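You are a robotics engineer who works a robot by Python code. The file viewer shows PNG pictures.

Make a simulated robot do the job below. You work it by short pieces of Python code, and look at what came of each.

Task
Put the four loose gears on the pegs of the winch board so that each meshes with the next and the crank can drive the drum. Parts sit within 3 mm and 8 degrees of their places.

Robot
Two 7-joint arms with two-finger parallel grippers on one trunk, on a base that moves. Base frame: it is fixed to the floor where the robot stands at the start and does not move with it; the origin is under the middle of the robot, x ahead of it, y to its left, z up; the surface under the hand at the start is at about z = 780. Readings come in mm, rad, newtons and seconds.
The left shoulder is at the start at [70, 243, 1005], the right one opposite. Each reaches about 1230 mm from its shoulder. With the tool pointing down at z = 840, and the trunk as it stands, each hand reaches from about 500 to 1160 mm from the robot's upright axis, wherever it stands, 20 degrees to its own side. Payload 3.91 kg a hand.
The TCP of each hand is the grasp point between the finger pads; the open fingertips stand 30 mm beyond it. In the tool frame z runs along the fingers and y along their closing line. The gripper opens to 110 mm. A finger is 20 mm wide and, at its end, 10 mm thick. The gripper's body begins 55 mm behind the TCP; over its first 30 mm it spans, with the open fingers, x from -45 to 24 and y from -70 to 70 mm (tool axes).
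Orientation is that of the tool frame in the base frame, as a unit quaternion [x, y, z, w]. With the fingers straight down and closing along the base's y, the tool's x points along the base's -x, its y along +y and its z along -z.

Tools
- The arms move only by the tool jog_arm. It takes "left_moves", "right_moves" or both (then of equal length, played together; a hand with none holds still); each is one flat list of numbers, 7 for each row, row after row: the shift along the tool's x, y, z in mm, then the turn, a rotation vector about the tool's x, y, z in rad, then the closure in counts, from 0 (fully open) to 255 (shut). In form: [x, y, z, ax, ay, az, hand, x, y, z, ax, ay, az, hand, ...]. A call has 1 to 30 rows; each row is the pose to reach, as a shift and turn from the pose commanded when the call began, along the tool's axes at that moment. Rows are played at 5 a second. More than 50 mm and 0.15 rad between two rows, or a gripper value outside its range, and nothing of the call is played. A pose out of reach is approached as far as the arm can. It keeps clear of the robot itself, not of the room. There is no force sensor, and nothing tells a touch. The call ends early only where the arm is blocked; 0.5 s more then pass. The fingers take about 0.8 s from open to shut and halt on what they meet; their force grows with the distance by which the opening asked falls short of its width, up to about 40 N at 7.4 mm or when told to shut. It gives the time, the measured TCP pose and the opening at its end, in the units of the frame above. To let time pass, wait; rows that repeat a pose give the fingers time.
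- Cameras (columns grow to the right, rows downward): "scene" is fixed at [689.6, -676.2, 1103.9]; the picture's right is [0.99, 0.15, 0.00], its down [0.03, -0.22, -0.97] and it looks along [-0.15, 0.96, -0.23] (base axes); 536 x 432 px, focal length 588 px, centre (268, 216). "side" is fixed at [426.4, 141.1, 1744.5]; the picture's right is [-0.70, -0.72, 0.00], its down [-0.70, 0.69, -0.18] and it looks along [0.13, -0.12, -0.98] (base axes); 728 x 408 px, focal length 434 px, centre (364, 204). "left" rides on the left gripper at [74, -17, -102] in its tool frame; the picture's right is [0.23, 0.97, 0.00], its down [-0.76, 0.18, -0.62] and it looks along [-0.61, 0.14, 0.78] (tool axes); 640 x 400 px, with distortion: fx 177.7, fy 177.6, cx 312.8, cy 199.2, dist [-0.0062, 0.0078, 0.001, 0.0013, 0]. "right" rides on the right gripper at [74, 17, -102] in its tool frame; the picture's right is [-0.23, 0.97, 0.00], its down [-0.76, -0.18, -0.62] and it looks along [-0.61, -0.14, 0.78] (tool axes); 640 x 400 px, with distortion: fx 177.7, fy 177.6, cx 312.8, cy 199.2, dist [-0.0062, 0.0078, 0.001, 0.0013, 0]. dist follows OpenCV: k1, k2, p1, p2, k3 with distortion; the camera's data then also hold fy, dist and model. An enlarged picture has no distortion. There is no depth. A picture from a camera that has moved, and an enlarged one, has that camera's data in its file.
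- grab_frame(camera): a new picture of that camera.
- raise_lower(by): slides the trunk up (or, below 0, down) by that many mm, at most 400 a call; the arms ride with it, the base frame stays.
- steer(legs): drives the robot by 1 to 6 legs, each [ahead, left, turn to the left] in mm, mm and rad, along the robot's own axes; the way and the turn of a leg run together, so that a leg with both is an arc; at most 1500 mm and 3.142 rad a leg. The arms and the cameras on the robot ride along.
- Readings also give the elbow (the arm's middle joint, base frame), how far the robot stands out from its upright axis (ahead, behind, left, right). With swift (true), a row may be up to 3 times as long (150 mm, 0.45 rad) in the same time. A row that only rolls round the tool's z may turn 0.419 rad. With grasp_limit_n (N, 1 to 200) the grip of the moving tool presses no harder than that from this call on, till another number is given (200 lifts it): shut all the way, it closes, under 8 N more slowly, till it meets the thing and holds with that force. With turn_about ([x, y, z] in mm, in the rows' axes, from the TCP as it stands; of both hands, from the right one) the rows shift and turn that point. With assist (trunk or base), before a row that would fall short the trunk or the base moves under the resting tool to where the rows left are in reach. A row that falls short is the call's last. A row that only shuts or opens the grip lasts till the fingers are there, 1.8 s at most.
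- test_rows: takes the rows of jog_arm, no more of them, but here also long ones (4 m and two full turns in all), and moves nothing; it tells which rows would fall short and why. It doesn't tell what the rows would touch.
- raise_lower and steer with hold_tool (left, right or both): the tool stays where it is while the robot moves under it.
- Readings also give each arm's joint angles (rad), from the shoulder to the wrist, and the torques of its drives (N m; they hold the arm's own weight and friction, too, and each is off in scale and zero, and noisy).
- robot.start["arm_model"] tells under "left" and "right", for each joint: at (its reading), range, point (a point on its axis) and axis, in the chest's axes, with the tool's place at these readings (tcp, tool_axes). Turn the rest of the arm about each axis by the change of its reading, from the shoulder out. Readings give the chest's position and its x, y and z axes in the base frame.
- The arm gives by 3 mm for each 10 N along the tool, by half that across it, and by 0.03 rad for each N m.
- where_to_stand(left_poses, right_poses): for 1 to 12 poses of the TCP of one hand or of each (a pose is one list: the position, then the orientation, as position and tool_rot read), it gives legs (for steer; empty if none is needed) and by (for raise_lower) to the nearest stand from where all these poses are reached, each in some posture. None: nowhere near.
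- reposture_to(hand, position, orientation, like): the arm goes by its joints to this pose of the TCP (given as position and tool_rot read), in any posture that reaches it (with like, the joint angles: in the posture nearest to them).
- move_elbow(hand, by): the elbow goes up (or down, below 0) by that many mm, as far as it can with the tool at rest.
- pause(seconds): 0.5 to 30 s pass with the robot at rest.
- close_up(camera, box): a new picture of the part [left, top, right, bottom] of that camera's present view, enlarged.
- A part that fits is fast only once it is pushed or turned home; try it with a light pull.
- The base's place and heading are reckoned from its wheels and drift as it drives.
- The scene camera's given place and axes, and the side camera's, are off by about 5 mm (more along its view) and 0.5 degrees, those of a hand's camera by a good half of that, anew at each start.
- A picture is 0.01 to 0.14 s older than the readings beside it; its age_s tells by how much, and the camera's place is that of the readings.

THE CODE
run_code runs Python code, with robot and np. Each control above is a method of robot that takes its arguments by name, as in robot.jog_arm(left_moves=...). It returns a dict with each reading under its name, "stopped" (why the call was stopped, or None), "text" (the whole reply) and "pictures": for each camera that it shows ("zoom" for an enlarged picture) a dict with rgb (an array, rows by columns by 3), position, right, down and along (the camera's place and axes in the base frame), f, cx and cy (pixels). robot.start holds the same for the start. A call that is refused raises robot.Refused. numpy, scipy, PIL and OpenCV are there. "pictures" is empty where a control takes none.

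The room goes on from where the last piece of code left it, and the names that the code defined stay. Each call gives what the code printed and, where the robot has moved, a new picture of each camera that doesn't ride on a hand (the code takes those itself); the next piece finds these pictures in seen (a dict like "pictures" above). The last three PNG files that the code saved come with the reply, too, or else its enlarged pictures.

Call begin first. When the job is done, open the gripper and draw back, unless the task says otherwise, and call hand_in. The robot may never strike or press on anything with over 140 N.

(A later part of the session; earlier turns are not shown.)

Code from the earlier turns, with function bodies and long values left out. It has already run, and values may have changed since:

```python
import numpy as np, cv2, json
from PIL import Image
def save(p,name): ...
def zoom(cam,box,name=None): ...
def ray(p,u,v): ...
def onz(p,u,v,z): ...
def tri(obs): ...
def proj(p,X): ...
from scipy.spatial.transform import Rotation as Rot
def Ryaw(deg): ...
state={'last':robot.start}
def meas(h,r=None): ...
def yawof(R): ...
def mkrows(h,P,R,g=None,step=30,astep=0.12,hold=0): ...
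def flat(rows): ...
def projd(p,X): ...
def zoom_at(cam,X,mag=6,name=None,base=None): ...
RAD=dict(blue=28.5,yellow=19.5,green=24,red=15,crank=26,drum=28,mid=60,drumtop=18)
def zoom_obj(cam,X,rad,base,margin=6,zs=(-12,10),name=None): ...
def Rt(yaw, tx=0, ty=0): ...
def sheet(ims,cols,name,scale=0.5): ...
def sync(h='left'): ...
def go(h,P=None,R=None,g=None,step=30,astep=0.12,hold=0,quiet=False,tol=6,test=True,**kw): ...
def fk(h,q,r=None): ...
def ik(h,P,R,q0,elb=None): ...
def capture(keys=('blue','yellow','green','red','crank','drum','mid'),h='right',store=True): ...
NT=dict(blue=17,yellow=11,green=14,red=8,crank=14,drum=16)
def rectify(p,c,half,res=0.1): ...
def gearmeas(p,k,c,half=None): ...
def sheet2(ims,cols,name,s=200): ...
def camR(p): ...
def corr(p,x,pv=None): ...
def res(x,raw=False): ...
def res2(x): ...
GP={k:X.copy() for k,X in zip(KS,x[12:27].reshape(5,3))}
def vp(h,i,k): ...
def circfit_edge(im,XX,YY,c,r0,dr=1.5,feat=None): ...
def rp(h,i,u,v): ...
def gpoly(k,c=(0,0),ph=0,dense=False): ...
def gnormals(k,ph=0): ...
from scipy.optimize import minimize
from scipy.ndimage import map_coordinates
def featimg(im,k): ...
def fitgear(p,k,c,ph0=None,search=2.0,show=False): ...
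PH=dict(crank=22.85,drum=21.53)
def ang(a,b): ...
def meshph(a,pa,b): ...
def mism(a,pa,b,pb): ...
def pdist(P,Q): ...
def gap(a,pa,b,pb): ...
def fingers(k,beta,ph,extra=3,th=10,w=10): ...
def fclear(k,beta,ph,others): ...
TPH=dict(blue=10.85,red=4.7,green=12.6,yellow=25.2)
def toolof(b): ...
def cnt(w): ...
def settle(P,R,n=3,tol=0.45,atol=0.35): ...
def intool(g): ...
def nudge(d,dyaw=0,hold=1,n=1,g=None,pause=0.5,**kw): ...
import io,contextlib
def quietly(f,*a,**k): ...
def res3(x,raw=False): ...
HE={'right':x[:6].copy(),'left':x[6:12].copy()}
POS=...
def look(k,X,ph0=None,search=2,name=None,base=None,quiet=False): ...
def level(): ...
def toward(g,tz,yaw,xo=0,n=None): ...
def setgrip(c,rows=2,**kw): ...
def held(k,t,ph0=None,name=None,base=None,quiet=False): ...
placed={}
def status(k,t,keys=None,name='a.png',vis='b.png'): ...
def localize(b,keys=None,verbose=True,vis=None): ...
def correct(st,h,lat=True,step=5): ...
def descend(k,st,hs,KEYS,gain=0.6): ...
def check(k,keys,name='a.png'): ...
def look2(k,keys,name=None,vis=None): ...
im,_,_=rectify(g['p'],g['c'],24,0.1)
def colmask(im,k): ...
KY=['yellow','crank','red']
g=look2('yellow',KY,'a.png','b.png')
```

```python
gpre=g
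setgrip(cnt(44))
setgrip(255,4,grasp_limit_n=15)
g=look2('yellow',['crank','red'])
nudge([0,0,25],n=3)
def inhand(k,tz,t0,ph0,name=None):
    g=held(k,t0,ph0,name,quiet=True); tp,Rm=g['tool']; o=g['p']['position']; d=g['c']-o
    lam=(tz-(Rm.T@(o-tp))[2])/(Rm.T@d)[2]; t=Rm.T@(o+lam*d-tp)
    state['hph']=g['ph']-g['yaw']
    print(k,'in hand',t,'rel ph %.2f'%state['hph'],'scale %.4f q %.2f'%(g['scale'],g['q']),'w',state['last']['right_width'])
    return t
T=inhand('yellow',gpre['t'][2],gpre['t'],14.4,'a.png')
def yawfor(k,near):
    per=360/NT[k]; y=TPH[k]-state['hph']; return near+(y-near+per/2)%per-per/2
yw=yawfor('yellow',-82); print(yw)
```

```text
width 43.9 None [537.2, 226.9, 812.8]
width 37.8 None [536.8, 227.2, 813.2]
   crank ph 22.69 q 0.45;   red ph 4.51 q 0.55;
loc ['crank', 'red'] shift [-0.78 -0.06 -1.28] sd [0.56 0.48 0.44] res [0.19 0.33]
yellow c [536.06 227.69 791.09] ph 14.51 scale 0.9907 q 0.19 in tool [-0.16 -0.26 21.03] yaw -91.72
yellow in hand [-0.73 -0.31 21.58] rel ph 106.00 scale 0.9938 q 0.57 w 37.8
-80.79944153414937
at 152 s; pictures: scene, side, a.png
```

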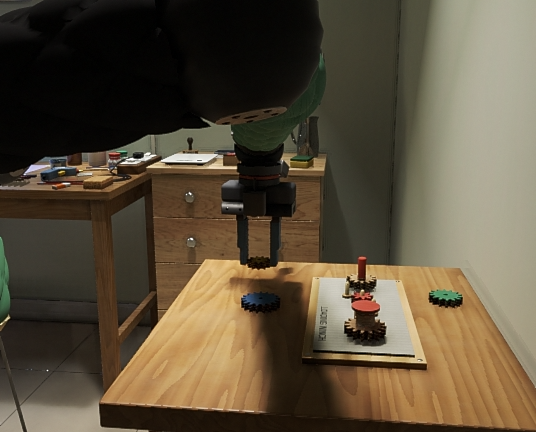

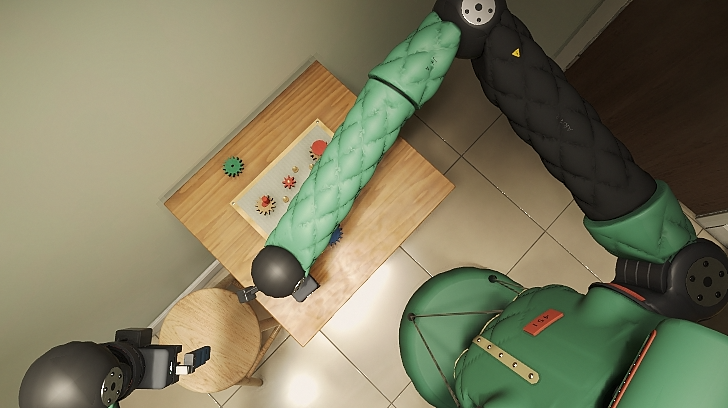

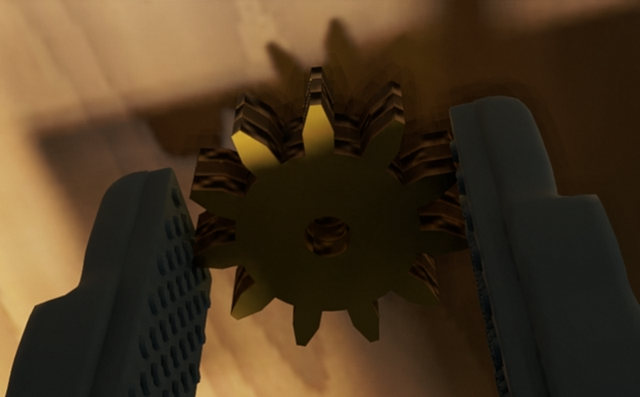

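```python
go('right',[536,228,900])
go('right',[*POS['yellow'],900],yw)
go('right',[*POS['yellow'],876],yw,step=12,hold=1); state['last']=robot.pause(seconds=0.5)
KEYS=['p1','p3','red','crank','blue','green']
st=status('yellow',T,KEYS)
correct(st,40)
st=status('yellow',T,KEYS)
save(st['b'],'c.png')
```

```text
right at [535.8 228.6 900.3] err [-0.2  0.6  0.3] rot err deg [0.01 0.32 0.22] w 37.8 t 153.1 
right at [691.7  49.7 900.1] err [-0.63  0.94  0.1 ] rot err deg [-0.01  0.16 -0.03] w 37.8 t 155.4 
right at [692.4  49.5 876.5] err [0.07 0.74 0.5 ] rot err deg [-0.03  0.32 -0.03] w 37.8 t 156.4 
   red ph 4.72 q 0.72;   blue ph 13.71 q 0.67;
loc ['p1', 'p3', 'red', 'blue'] shift [ 0.01  0.1  -0.06] sd [0.16 0.16 0.17] res [0.37 0.2  0.27 0.61]
yellow in tool [-0.58 -0.32 21.58] by size z 23.42 q 0.55 | off peg [-0.48  0.07] above seat 45.90 dph -0.11 tilt 0.23 w 37.8
moved [ 0.34 -0.09 -5.89] torques [34.49, -4.27, 21.38, -2.72, 0.3, -0.48, 0.49]
   red ph 4.84 q 0.72;   blue ph 13.85 q 0.67;
loc ['p1', 'p3', 'red', 'blue'] shift [-0.78 -0.86  0.26] sd [0.15 0.15 0.17] res [0.21 0.41 0.21 0.51]
yellow in tool [-0.62 -0.32 21.58] by size z 22.72 q 0.56 | off peg [-0.32  0.06] above seat 39.78 dph 0.32 tilt 0.14 w 37.8
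at 158 s; pictures: scene, side, b.png, a.png, c.png
```

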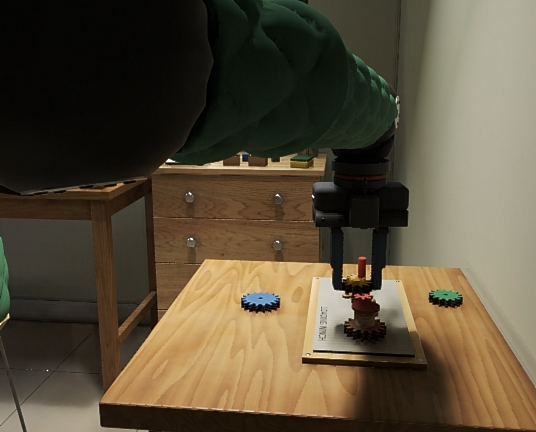

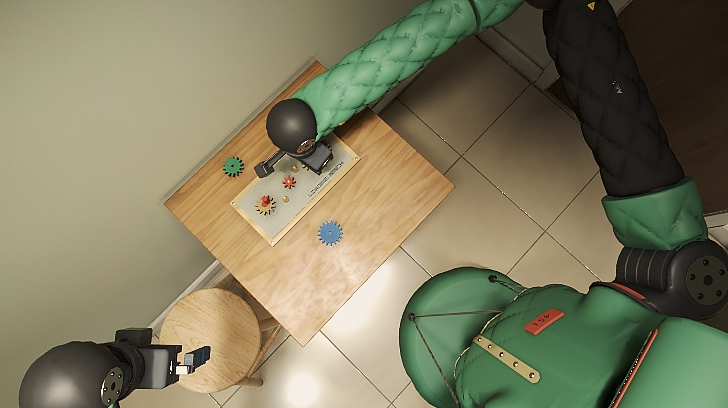

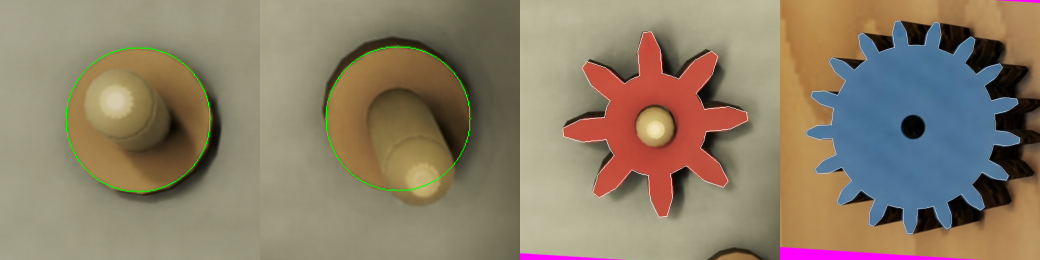

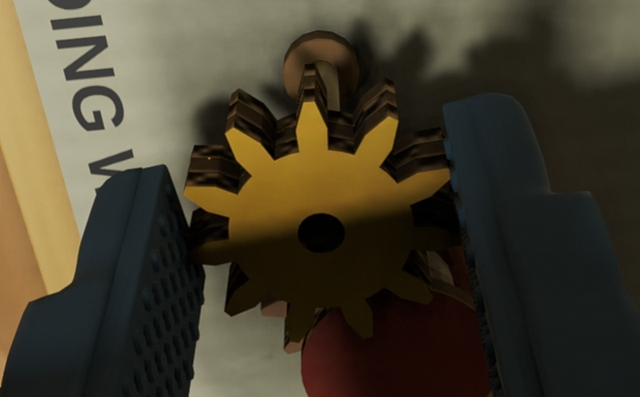

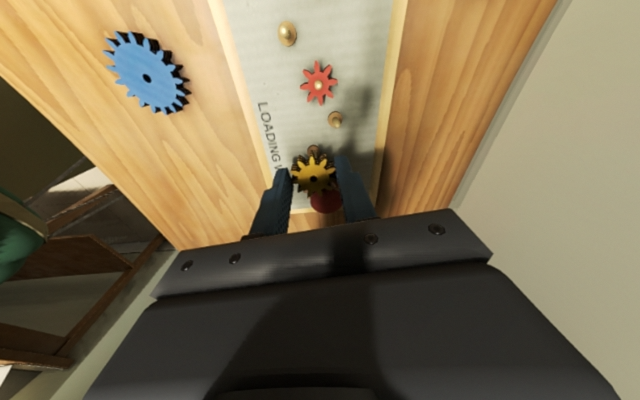

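```python
KEYS=['p1','p3','red','blue']
def st_line(k):
    with contextlib.redirect_stdout(io.StringIO()) as o: st=status(k,T,KEYS)
    print(o.getvalue().strip().split('\n')[-1]); return st
def sink(k,st,hs):
    for h in hs:
        dz=h-st['h']; nudge([0,0,dz],n=max(1,int(np.ceil(abs(dz)/2.5))))
        print('dz %.2f'%dz,'torques',state['last']['right_joint torques'])
        st=st_line(k)
        tt=st['Rm'].T@(st['g']['c']-st['g']['tool'][0])
        if st['h']>h+1.3 or np.linalg.norm(tt[:2]-T[:2])>0.8 or np.linalg.norm(st['off'])>1.4:
            print('HALT: lag or slip',st['h']-h,tt-T); break
    return st
st=descend('yellow',st,[31,23,19.8],KEYS)
if st['h']<21 and np.linalg.norm(st['off'])<0.8: st=sink('yellow',st,[16,13])
```

```text
moved [ 0.25 -0.1  -8.78] torques [34.55, -4.56, 21.33, -2.72, 0.13, -0.5, 0.46]
yellow in tool [-0.65 -0.34 21.58] by size z 22.64 q 0.57 | off peg [-0.09  0.03] above seat 31.55 dph 0.04 tilt 0.23 w 37.8
moved [-0.08 -0.03 -8.54] torques [34.53, -4.11, 21.19, -2.77, 0.28, -0.43, 0.44]
yellow in tool [-0.67 -0.33 21.58] by size z 22.29 q 0.56 | off peg [0.3 0. ] above seat 22.30 dph -0.16 tilt 0.11 w 37.8
moved [-0.21 -0.06 -2.5 ] torques [34.32, -4.05, 21.44, -2.52, 0.33, -0.57, 0.44]
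yellow in tool [-0.61 -0.33 21.58] by size z 22.42 q 0.54 | off peg [-0.53 -0.14] above seat 19.80 dph -0.13 tilt 0.58 w 37.8
dz -3.80 torques [33.76, -4.8, 21.62, -2.33, 0.43, -0.51, 0.46]
yellow in tool [-0.62 -0.37 21.58] by size z 22.51 q 0.53 | off peg [-0.33 -0.3 ] above seat 15.75 dph -0.04 tilt 0.13 w 37.8
dz -2.75 torques [33.84, -5.17, 21.22, -2.46, 0.37, -0.35, 0.41]
yellow in tool [-0.65 -0.36 21.58] by size z 22.53 q 0.44 | off peg [-0.11  0.06] above seat 13.69 dph -0.06 tilt 0.20 w 37.8
at 167 s; pictures: scene, side, b.png, a.png
```

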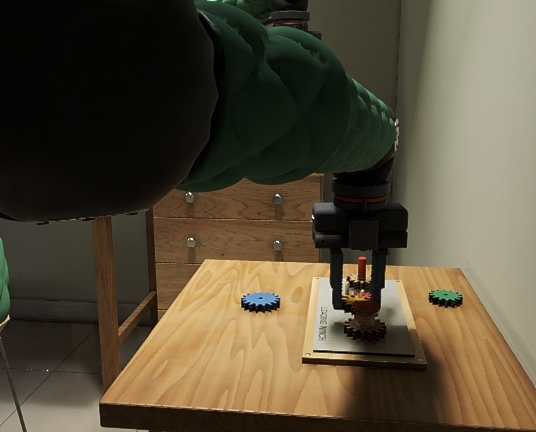

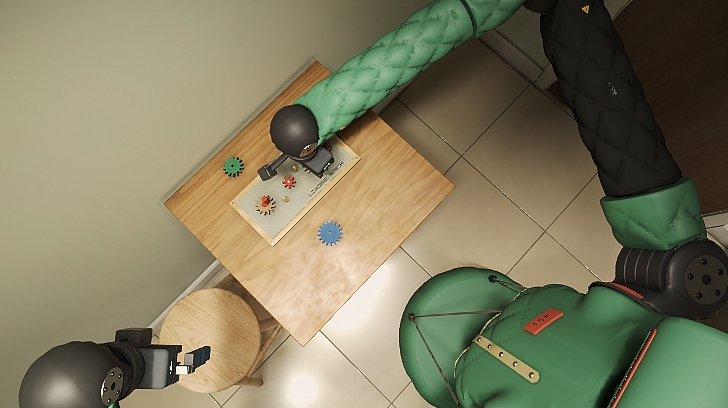

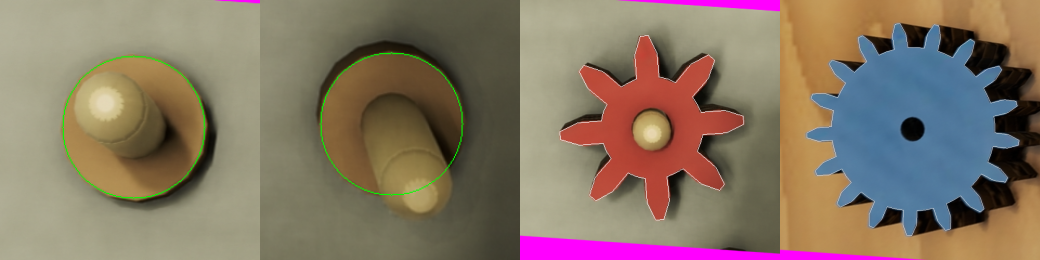

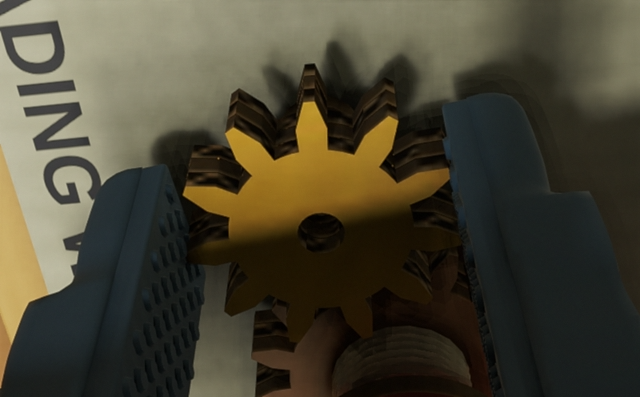

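```python
st=sink('yellow',st,[10.5,7,3,0.5,-0.3])
```

```text
dz -3.19 torques [34.44, -3.86, 21.16, -2.31, 0.32, -0.48, 0.46]
yellow in tool [-0.69 -0.41 21.58] by size z 21.98 q 0.38 | off peg [-0.09 -0.23] above seat 9.97 dph -0.30 tilt 0.18 w 37.5
dz -2.97 torques [34.31, -4.01, 21.2, -2.44, 0.33, -0.41, 0.5]
yellow in tool [-0.73 -0.4  21.58] by size z 21.72 q 0.38 | off peg [-0.02 -0.42] above seat 7.15 dph -0.39 tilt 0.28 w 37.5
dz -4.15 torques [34.57, -3.56, 21.14, -2.27, 0.35, -0.47, 0.49]
yellow in tool [-0.75 -0.43 21.58] by size z 21.57 q 0.32 | off peg [ 0.04 -0.32] above seat 2.67 dph -0.20 tilt 0.15 w 37.5
dz -2.17 torques [34.9, -4.44, 21.31, -2.27, 0.2, -0.46, 0.5]
yellow in tool [-0.77 -0.38 21.58] by size z 21.25 q 0.31 | off peg [-0.06 -0.09] above seat 0.74 dph -0.18 tilt 0.12 w 37.5
dz -1.04 torques [34.46, -4.47, 20.98, -2.36, 0.29, -0.49, 0.47]
yellow in tool [-0.77 -0.46 21.58] by size z 21.19 q 0.30 | off peg [-0.05 -0.42] above seat 0.25 dph -0.46 tilt 0.13 w 37.5
at 173 s; pictures: scene, side, b.png, a.png
```

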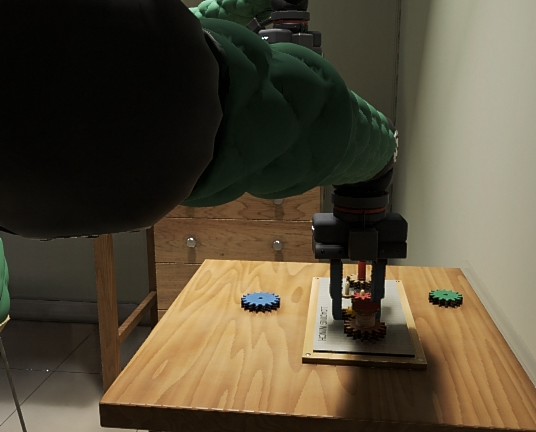

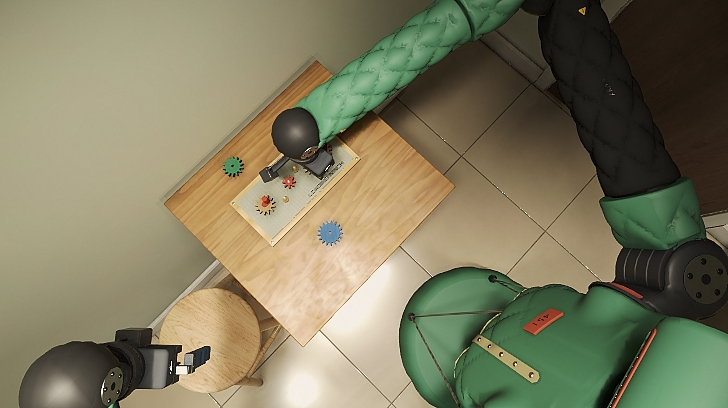

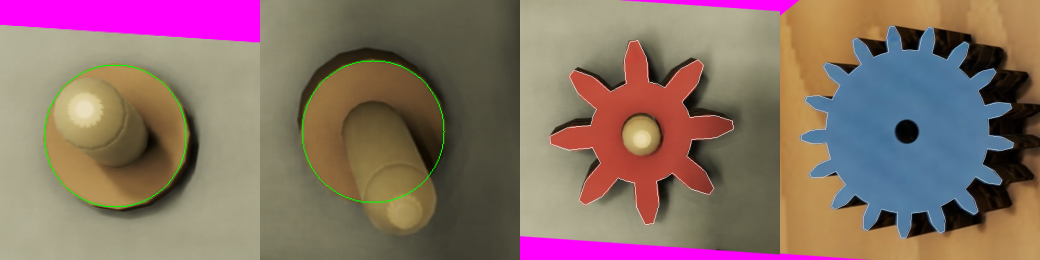

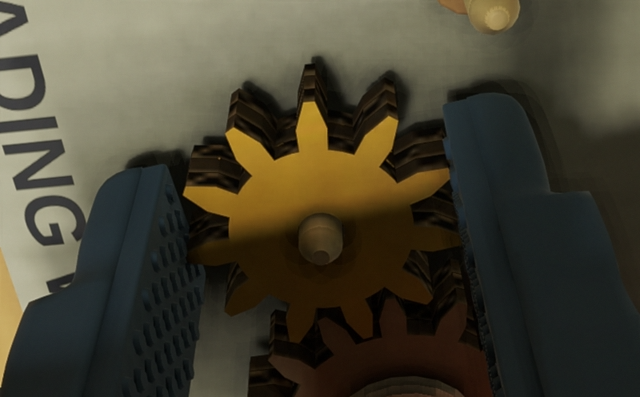

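```python
nudge([0,0,-0.5])
setgrip(cnt(45),3)
nudge([0,0,50],n=6)
nudge([0,-45,15],n=3)
g=check('yellow',['p3','red','drum','p1'],'a.png'); placed['yellow']=g['c'].copy(); PH['yellow']=g['ph']
_=check('drum',['p3','red','yellow'],'b.png')
go('right',[680,20,905])
go('right',[556.25,121.5,900],-86.8,g=cnt(74))
go('right',[556.25,121.5,850],-86.8,step=20,hold=1); state['last']=robot.pause(seconds=0.5)
KB=['blue','crank','p1','red']
g=look2('blue',KB,None,'c.png')
```

```text
width 45.0 None [692.0, 49.8, 829.5]
yellow off [0.21 0.1 ] ph 25.19 (target 25.20) scale 1.0104 q 0.70
drum off [-0.06 -0.25] ph 21.53 (target 21.53) scale 1.0165 q 0.34
right at [680.1  21.4 904.7] err [ 0.1  1.4 -0.3] rot err deg [ 0.1  -0.24 -0.06] w 45.0 t 179.7 
right at [555.2 122.5 900.7] err [-1.05  1.    0.7 ] rot err deg [ 0.   -0.16  0.04] w 74.8 t 181.3 
right at [556.4 123.2 849.3] err [ 0.15  1.7  -0.7 ] rot err deg [ 0.   -0.16  0.12] w 74.8 t 182.5 
   blue ph 13.67 q 0.63;   crank ph 22.81 q 0.41;   red ph 4.80 q 0.69;
loc ['blue', 'crank', 'p1', 'red'] shift [-0.7  -0.72 -0.17] sd [0.17 0.15 0.14] res [0.5  0.41 0.37 0.15]
blue c [556.24 121.49 791.05] ph 13.75 scale 0.9966 q 0.46 in tool [-1.11  0.37 58.26] yaw -86.75
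at 183 s; pictures: scene, side, a.png, b.png, c.png
```

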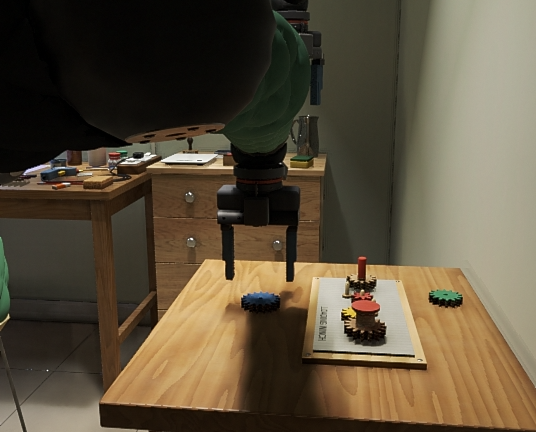

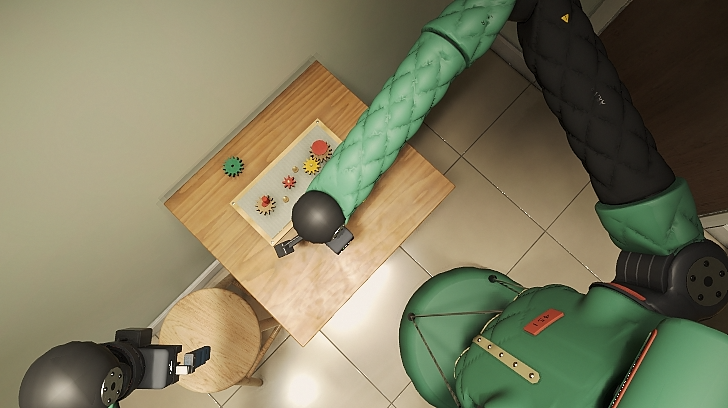

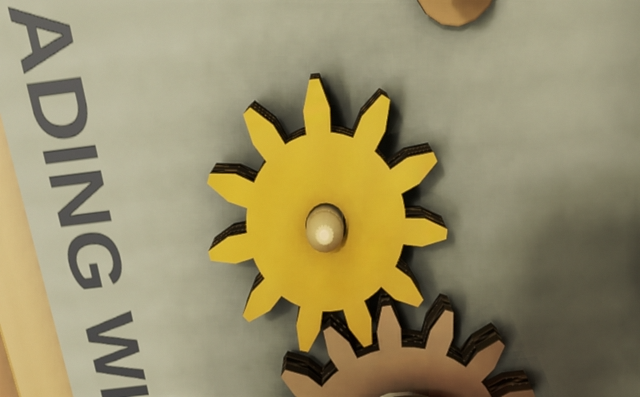

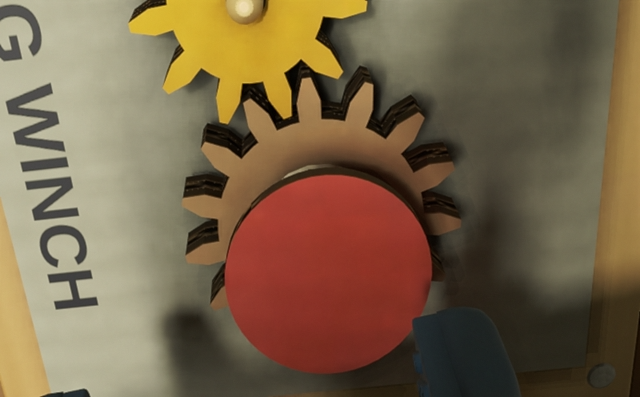

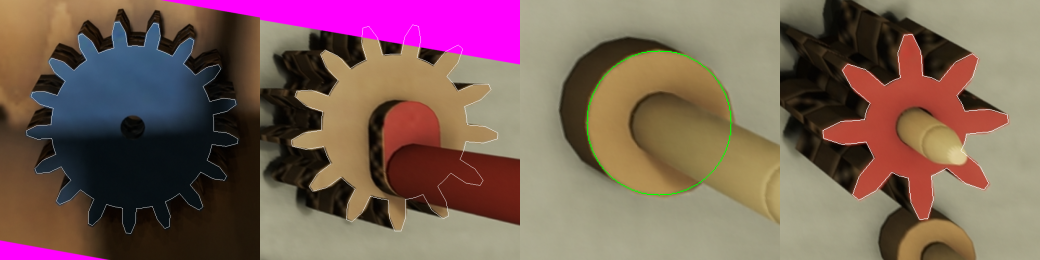

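```python
toward(g,32,-86.8)
g=look2('blue',KB)
toward(g,21,-86.8)
g=look2('blue',KB,'a.png','b.png')
_=zoom_at('scene',[556,121,800],6,'c.png')
```

```text
moved [  1.44  -0.93 -26.26] read [557.6 123.  823.7]
   blue ph 13.86 q 0.37;   crank ph 22.91 q 0.29;   red ph 4.89 q 0.68;
loc ['blue', 'crank', 'p1', 'red'] shift [-0.22 -0.74 -0.55] sd [0.15 0.14 0.12] res [0.39 0.48 0.59 0.13]
blue c [556.21 121.42 791.05] ph 13.76 scale 0.9974 q 0.37 in tool [ 0.13 -0.88 32.55] yaw -86.73
moved [ -0.08   0.13 -11.56] read [557.5 121.7 811.5]
   blue ph 13.89 q 0.39;   red ph 4.86 q 0.67;
loc ['blue', 'p1', 'red'] shift [-0.12  0.52 -0.91] sd [0.15 0.14 0.15] res [0.18 0.1  0.15]
blue c [556.25 121.43 791.05] ph 13.90 scale 0.9954 q 0.32 in tool [ 0.21 -0.69 20.4 ] yaw -86.72
at 186 s; pictures: scene, side, b.png, a.png, c.png
```

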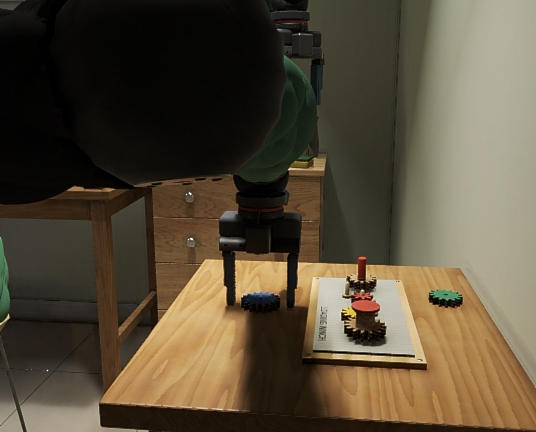

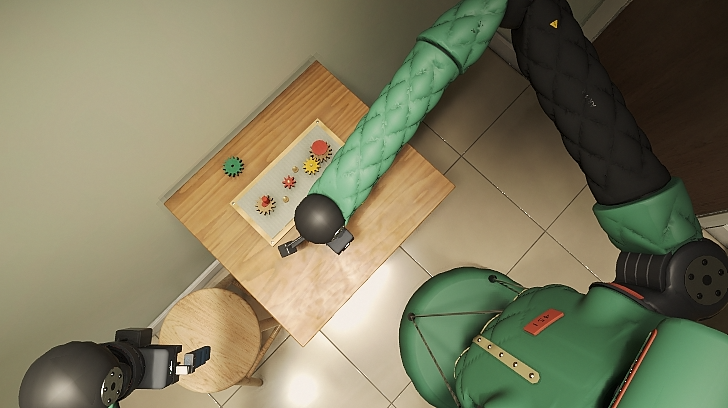

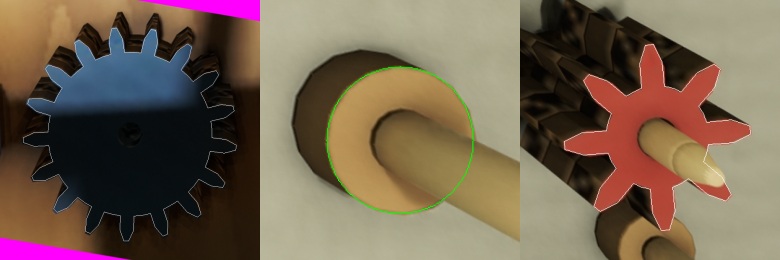

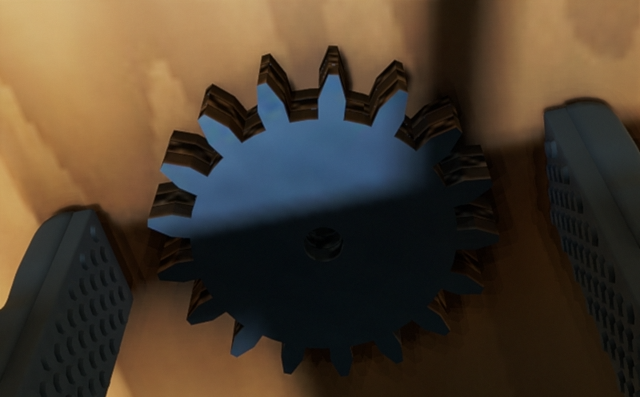

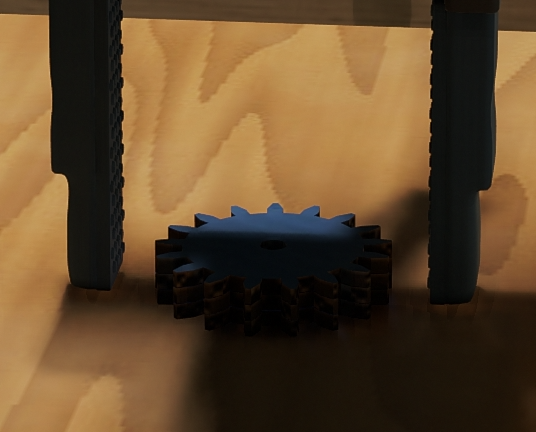

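```python
gpre=g
setgrip(cnt(62))
setgrip(255,4,grasp_limit_n=15)
nudge([0,0,25],n=3)
T=inhand('blue',gpre['t'][2],gpre['t'],13.8)
yw=yawfor('blue',-90); print(yw)
go('right',[556,121,900])
go('right',[*POS['blue'],900],yw)
go('right',[*POS['blue'],886],yw,step=12,hold=1); state['last']=robot.pause(seconds=0.5)
T=inhand('blue',gpre['t'][2],T,TPH['blue'])
KEYS=['p1','red','crank','green','p3']
st=status('blue',T,KEYS)
save(st['b'],'c.png')
```

```text
width 62.0 None [557.3, 121.9, 811.4]
width 55.7 None [557.5, 121.8, 811.9]
blue in hand [ 0.73 -0.36 20.4 ] rel ph 100.64 scale 0.9970 q 0.29 w 55.7
-89.7868735228258
right at [556.1 121.  900.1] err [0.1 0.  0.1] rot err deg [-0.25  0.4   0.2 ] w 55.7 t 192.0 
right at [678.1 142.1 899.4] err [-0.46  0.93 -0.6 ] rot err deg [-0.24  0.4   0.11] w 55.7 t 193.6 
right at [677.6 141.9 885.5] err [-0.96  0.73 -0.5 ] rot err deg [-0.24  0.4   0.11] w 55.7 t 194.8 
blue in hand [ 0.89 -0.32 20.4 ] rel ph 100.53 scale 0.9951 q 0.42 w 55.7
   red ph 69.10 q 0.00;   crank ph 22.89 q 0.51;   green ph 10.63 q 0.70;
loc ['crank', 'green'] shift [ 0.32 -1.36  0.31] sd [0.17 0.17 0.25] res [0.08 0.2 ]
blue in tool [ 0.91 -0.31 20.4 ] by size z 21.43 q 0.43 | off peg [-0.73  1.52] above seat 55.58 dph 0.07 tilt 0.59 w 55.7
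at 195 s; pictures: scene, side, b.png, a.png, c.png
```

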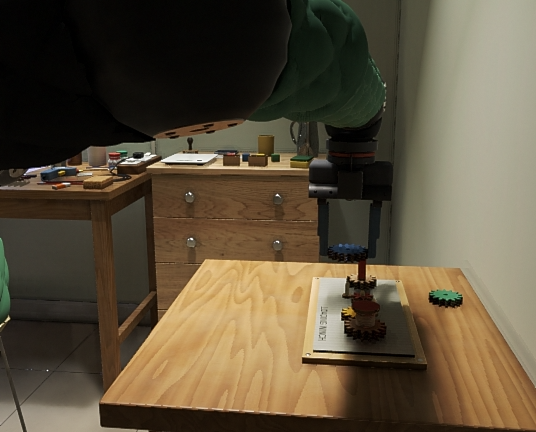

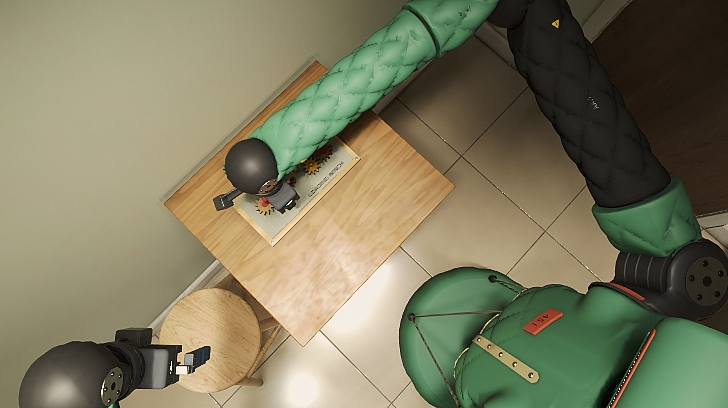

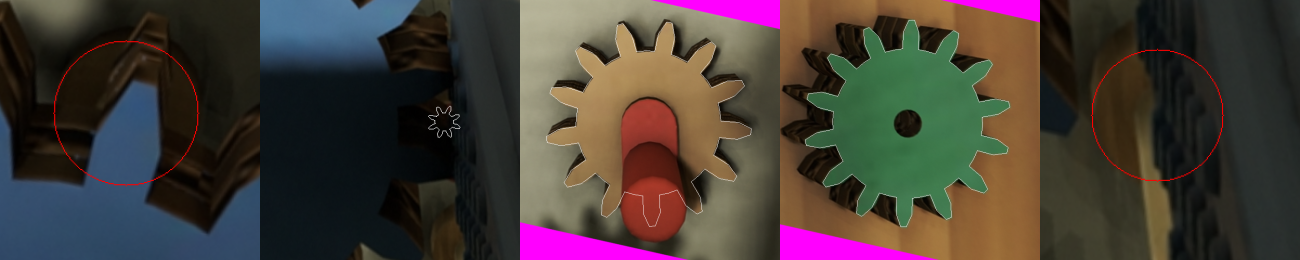

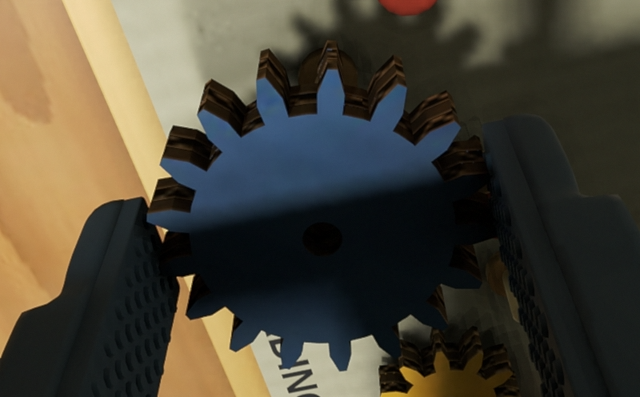

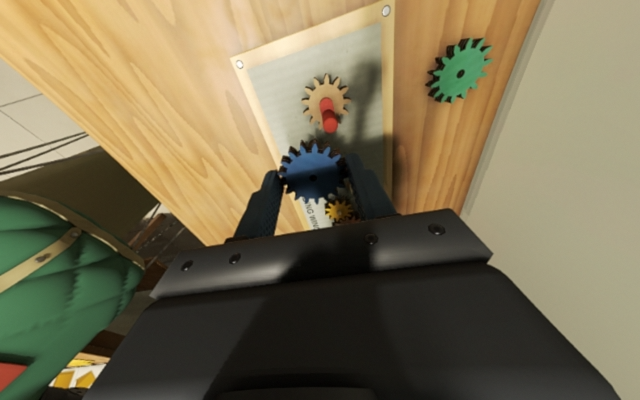

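```python
def fit3d(k,p,tp,Rm,t0,hph):
    # free pose of the gear's top face in the tool frame, from its outline
    X=tp+Rm@t0; im,XX,YY=rectify(p,X,RAD[k]+5,0.1); F=featimg(im,k); P,Nn=gnormals(k,hph+yawof(Rm))
    o=p['position']
    def pts(a,Q):
        Rg=Rot.from_rotvec(Rm@np.radians([a[3],a[4],a[5]])).as_matrix()
        W=X+Rm@a[:3]+np.c_[Q,np.zeros(len(Q))]@Rg.T
        return o+(W-o)*((X[2]-o[2])/(W[:,2]-o[2]))[:,None]
    def sc(a,Fb,d):
        r=[]
        for sg in(-d,d):
            Q=pts(a,P+sg*Nn); r.append(map_coordinates(Fb,[(YY[0,0]-Q[:,1])/.1,(Q[:,0]-XX[0,0])/.1],order=1))
        return -(r[0]-r[1]).mean()
    a=np.zeros(6)
    for sig,d in((4,.5),(2.5,.3)):
        s=minimize(sc,a,args=(cv2.GaussianBlur(F,(0,0),sig),d),method='Nelder-Mead',options=dict(initial_simplex=np.vstack([a,a+np.diag([.3,.3,.5,1,1,.5])]),maxiter=3000,xatol=.003,fatol=1e-6));a=s.x
    print('3d fit shift',a[:3],'tilt x,y,z deg',a[3:],'q %.2f'%-s.fun); return a
a=fit3d('blue',st['g']['p'],*st['g']['tool'],T,state['hph'])
a=fit3d('blue',gpre['p'],*gpre['tool'],gpre['t'],gpre['ph']-gpre['yaw'])
KEYS=['crank','green']
correct(st,51); st=st_line('blue')
if np.linalg.norm(st['off'])<1.0: st=descend('blue',st,[42,32,23],KEYS)
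_=zoom_at('scene',[685,141,825],6,'c.png')
```

```text
3d fit shift [-0.12  0.    0.24] tilt x,y,z deg [ 0.14  0.64 -0.01] q 0.44
3d fit shift [ 0.07  0.08 -0.06] tilt x,y,z deg [ 0.02  0.94 -0.04] q 0.34
moved [ 0.43 -1.67 -4.58] torques [34.9, -2.76, 21.29, -3.65, 0.2, -0.45, 0.48]
blue in tool [ 0.91 -0.35 20.4 ] by size z 21.93 q 0.40 | off peg [ 0.56 -0.15] above seat 51.58 dph -0.18 tilt 0.41 w 55.7
moved [-0.17  0.25 -9.57] torques [35.17, -1.93, 21.02, -3.36, 0.24, -0.42, 0.46]
blue in tool [ 0.88 -0.34 20.4 ] by size z 21.55 q 0.40 | off peg [-0.01 -0.27] above seat 41.43 dph -0.06 tilt 0.23 w 55.7
moved [-0.08  0.25 -9.42] torques [34.85, -2.74, 21.17, -3.0, 0.24, -0.49, 0.44]
blue in tool [ 0.9  -0.34 20.4 ] by size z 21.65 q 0.40 | off peg [ 0.01 -0.26] above seat 31.73 dph -0.08 tilt 0.27 w 55.7
moved [ 0.13  0.22 -8.73] torques [34.97, -2.86, 21.33, -3.22, 0.28, -0.39, 0.4]
blue in tool [ 0.89 -0.35 20.4 ] by size z 21.51 q 0.40 | off peg [ 0.06 -0.09] above seat 23.58 dph -0.11 tilt 0.16 w 55.7
at 201 s; pictures: scene, side, b.png, a.png, c.png
```

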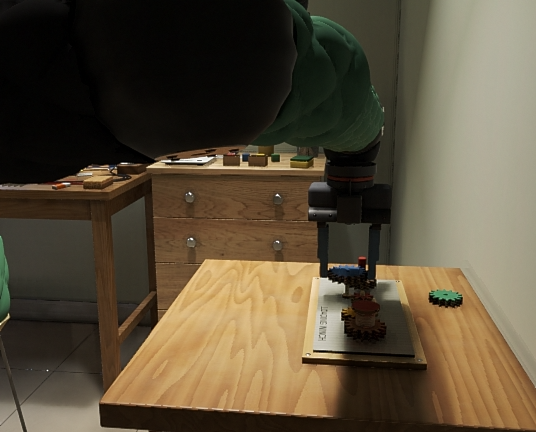

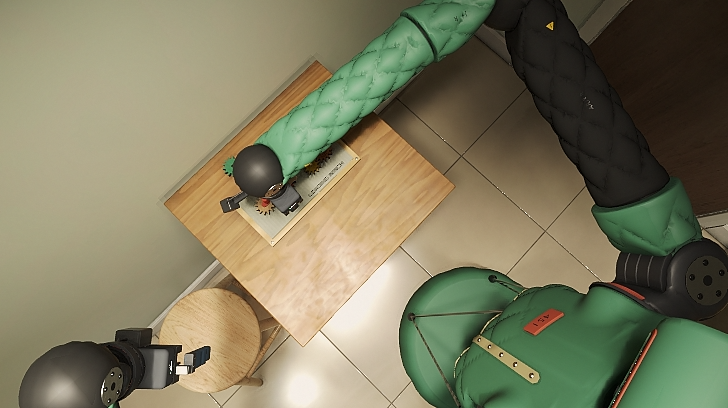

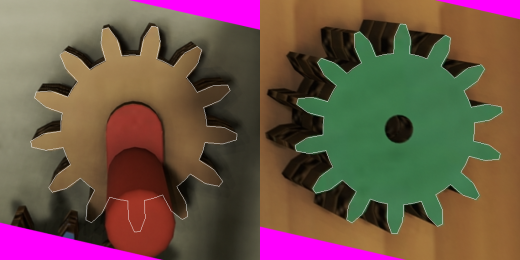

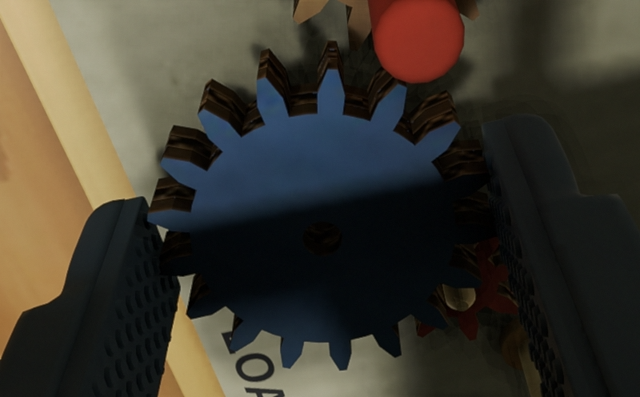

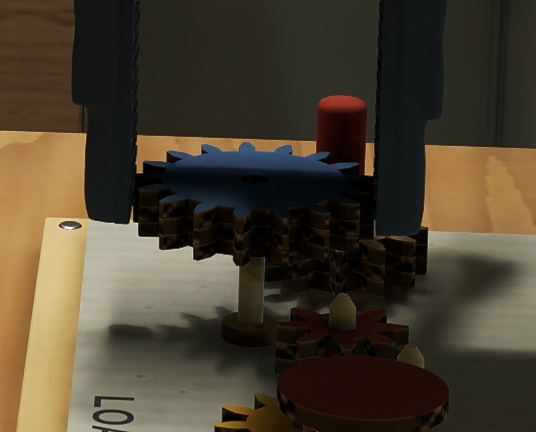

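```python
st=sink('blue',st,[19.5,16,13,10.5,7,3,0.5,-0.3])
_=zoom_at('scene',[685,141,812],6,'c.png')
```

```text
dz -4.08 torques [35.25, -2.49, 20.93, -3.14, 0.26, -0.41, 0.44]
blue in tool [ 0.88 -0.35 20.4 ] by size z 21.60 q 0.40 | off peg [0.04 0.43] above seat 19.84 dph -0.05 tilt 0.13 w 55.7
dz -3.84 torques [34.65, -2.61, 20.51, -2.22, 0.46, -0.16, 0.5]
blue in tool [ 0.88 -0.35 20.4 ] by size z 21.63 q 0.40 | off peg [-0.25 -0.13] above seat 16.25 dph -0.08 tilt 0.15 w 55.7
dz -3.25 torques [35.44, -3.43, 21.46, -2.53, 0.33, -0.84, 0.52]
blue in tool [ 0.89 -0.35 20.4 ] by size z 21.55 q 0.40 | off peg [-0.03  0.27] above seat 11.37 dph 0.09 tilt 0.09 w 55.7
dz -0.87 torques [34.97, -2.79, 21.41, -2.97, 0.32, -0.38, 0.45]
blue in tool [ 0.87 -0.35 20.4 ] by size z 21.35 q 0.40 | off peg [-0.19 -0.05] above seat 11.04 dph 0.08 tilt 0.12 w 55.7
dz -4.04 torques [35.1, -3.6, 21.6, -2.49, 0.44, -0.63, 0.44]
blue in tool [ 0.9  -0.35 20.4 ] by size z 21.36 q 0.40 | off peg [-0.1   0.52] above seat 7.55 dph 0.08 tilt 0.24 w 55.7
dz -4.55 torques [35.43, -2.72, 21.27, -2.52, 0.25, -0.47, 0.46]
blue in tool [ 0.92 -0.37 20.4 ] by size z 21.52 q 0.41 | off peg [0.01 0.01] above seat 2.70 dph 0.21 tilt 0.11 w 55.7
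dz -2.20 torques [35.52, -2.76, 21.09, -2.67, 0.26, -0.3, 0.49]
blue in tool [ 0.91 -0.36 20.4 ] by size z 21.31 q 0.37 | off peg [ 0.09 -0.21] above seat 0.30 dph 0.27 tilt 0.19 w 55.7
dz -0.60 torques [34.1, -2.86, 19.77, -1.2, 0.88, -0.22, 0.46]
blue in tool [ 0.89 -0.34 20.4 ] by size z 21.14 q 0.38 | off peg [-0.34  0.09] above seat -0.10 dph 0.14 tilt 0.33 w 55.7
at 212 s; pictures: scene, side, b.png, a.png, c.png
```

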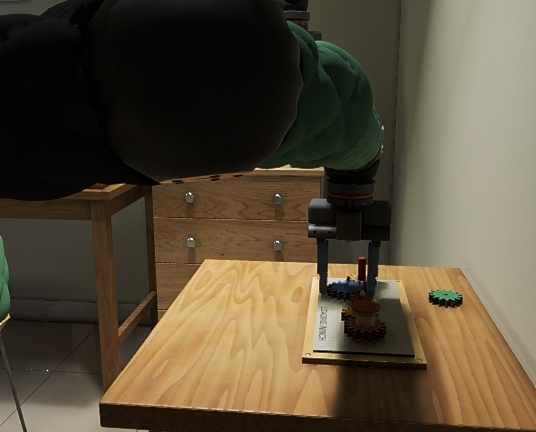

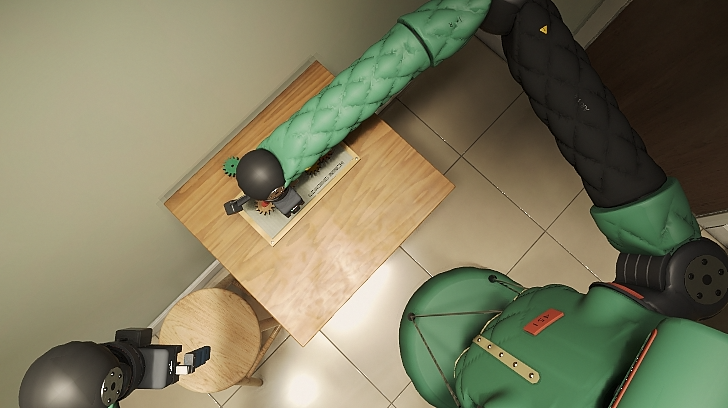

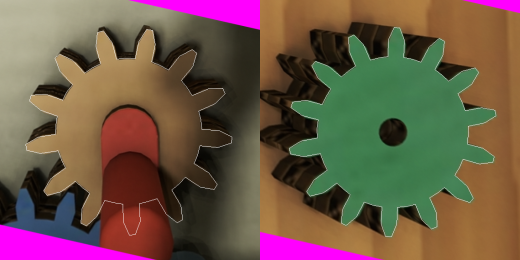

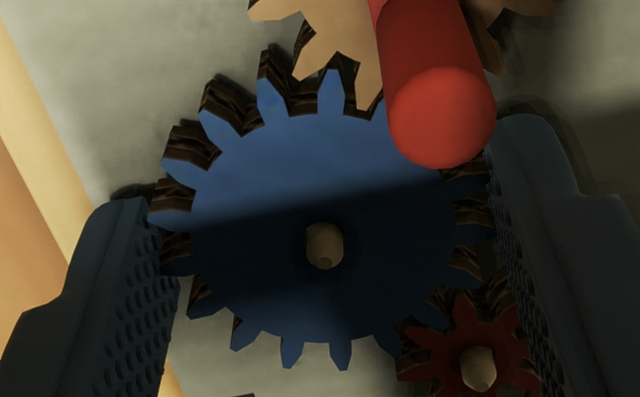

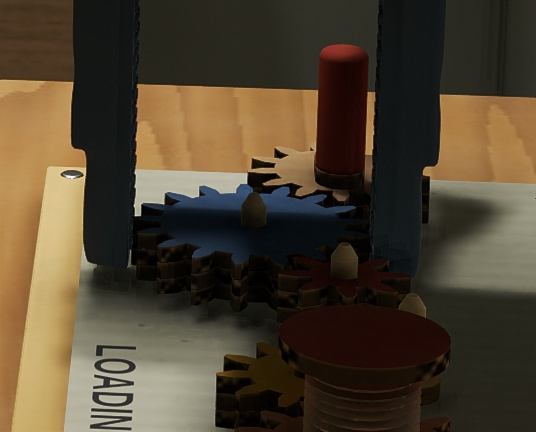

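```python
setgrip(cnt(63),3)
nudge([0,0,65],n=8)
nudge([15,-75,0],n=4)
g=check('blue',['crank','red','green','p3'],'a.png'); placed['blue']=g['c'].copy(); PH['blue']=g['ph']
_=check('red',['crank','blue','green','p3'],None);_=check('yellow',['crank','blue','green','p3'],None)
W=[]
for P,y in(([760,250,920],10),([760,300,920],-45)):
    go('right',P,y); state['last']=robot.pause(seconds=0.5)
    b=robot.grab_frame(camera='right')['pictures']['right']
    W.append(corr(zoom_at('right',[870,342,770],4,base=b),HE['right']))
save(W[0],'b.png');save(W[1],'c.png')
```

```text
width 63.0 None [678.9, 139.0, 828.2]
blue off [-0.36 -0.14] ph 11.12 (target 10.85) scale 1.0044 q 0.69
red off [0.06 0.09] ph 4.98 (target 4.70) scale 1.0104 q 0.71
yellow off [0.2  0.05] ph 25.22 (target 25.20) scale 1.0120 q 0.35
right at [760.2 251.3 919.6] err [ 0.2  1.3 -0.4] rot err deg [-0.49  0.3  -0.13] w 63.0 t 220.7 
right at [759.9 302.  918.1] err [-0.1  2.  -1.9] rot err deg [-0.3  -0.12 -0.18] w 63.0 t 223.1
at 224 s; pictures: scene, side, a.png, b.png, c.png
```

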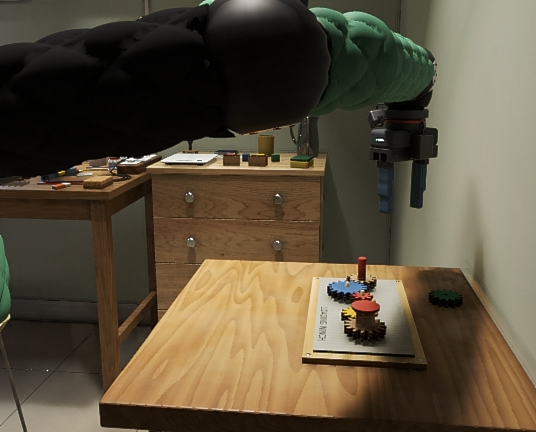

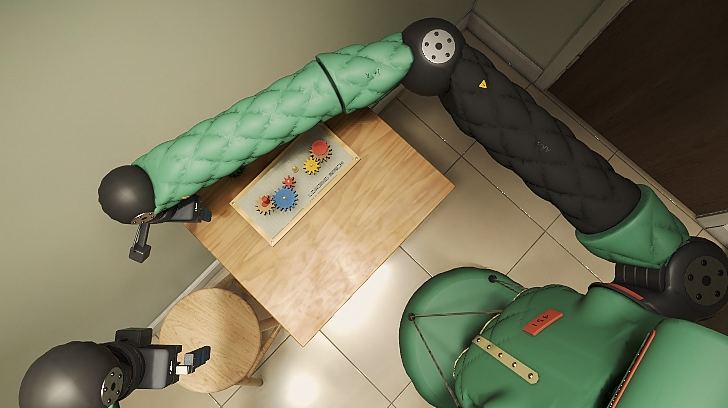

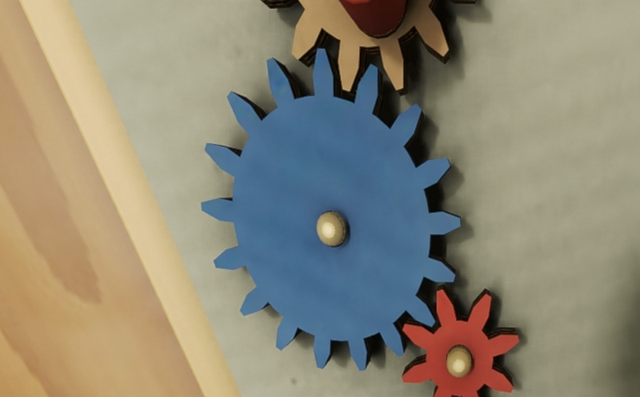

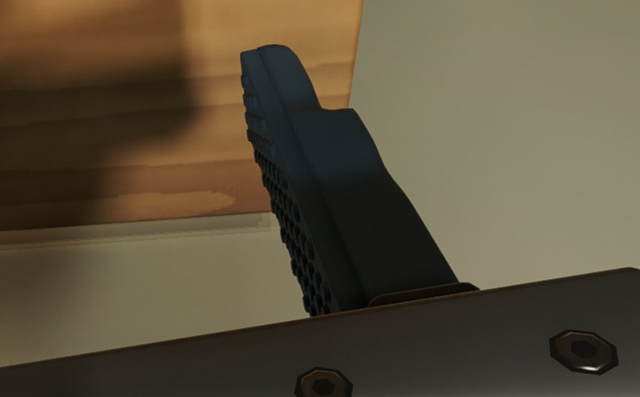

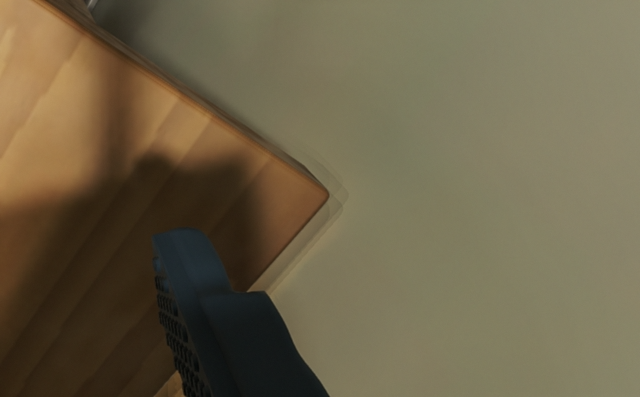

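```python
b=robot.grab_frame(camera='right')['pictures']['right']; bl=robot.grab_frame(camera='left')['pictures']['left']
print(projd(b,[[880,600,0],[880,900,0]]),projd(bl,[[880,600,0],[880,900,0]]))
Image.fromarray(np.vstack([b['rgb'],bl['rgb']])).save('a.png')
pl=corr(zoom_at('left',[880,560,0],4,base=bl),HE['left'])
im,XX,YY=rectify(pl,[880,560,0],200,0.5)
for xx in range(700,1080,20):
    u=int((xx-680)/0.5); cv2.line(im,(u,0),(u,15),(255,0,0),1); cv2.putText(im,str(xx),(u-12,28),0,0.35,(255,255,255))
Image.fromarray(im).save('b.png')
print('table corner',onz(W[1],328,195,779.1),onz(W[0],0,231,779.1))
```

```text
[[ 377.35   19.88]
 [ 454.32 -111.15]] [[363.92 110.67]
 [415.25  79.13]]
table corner [865.5  346.46 779.1 ] [872.44 201.93 779.1 ]
at 224 s; pictures: a.png, b.png
```

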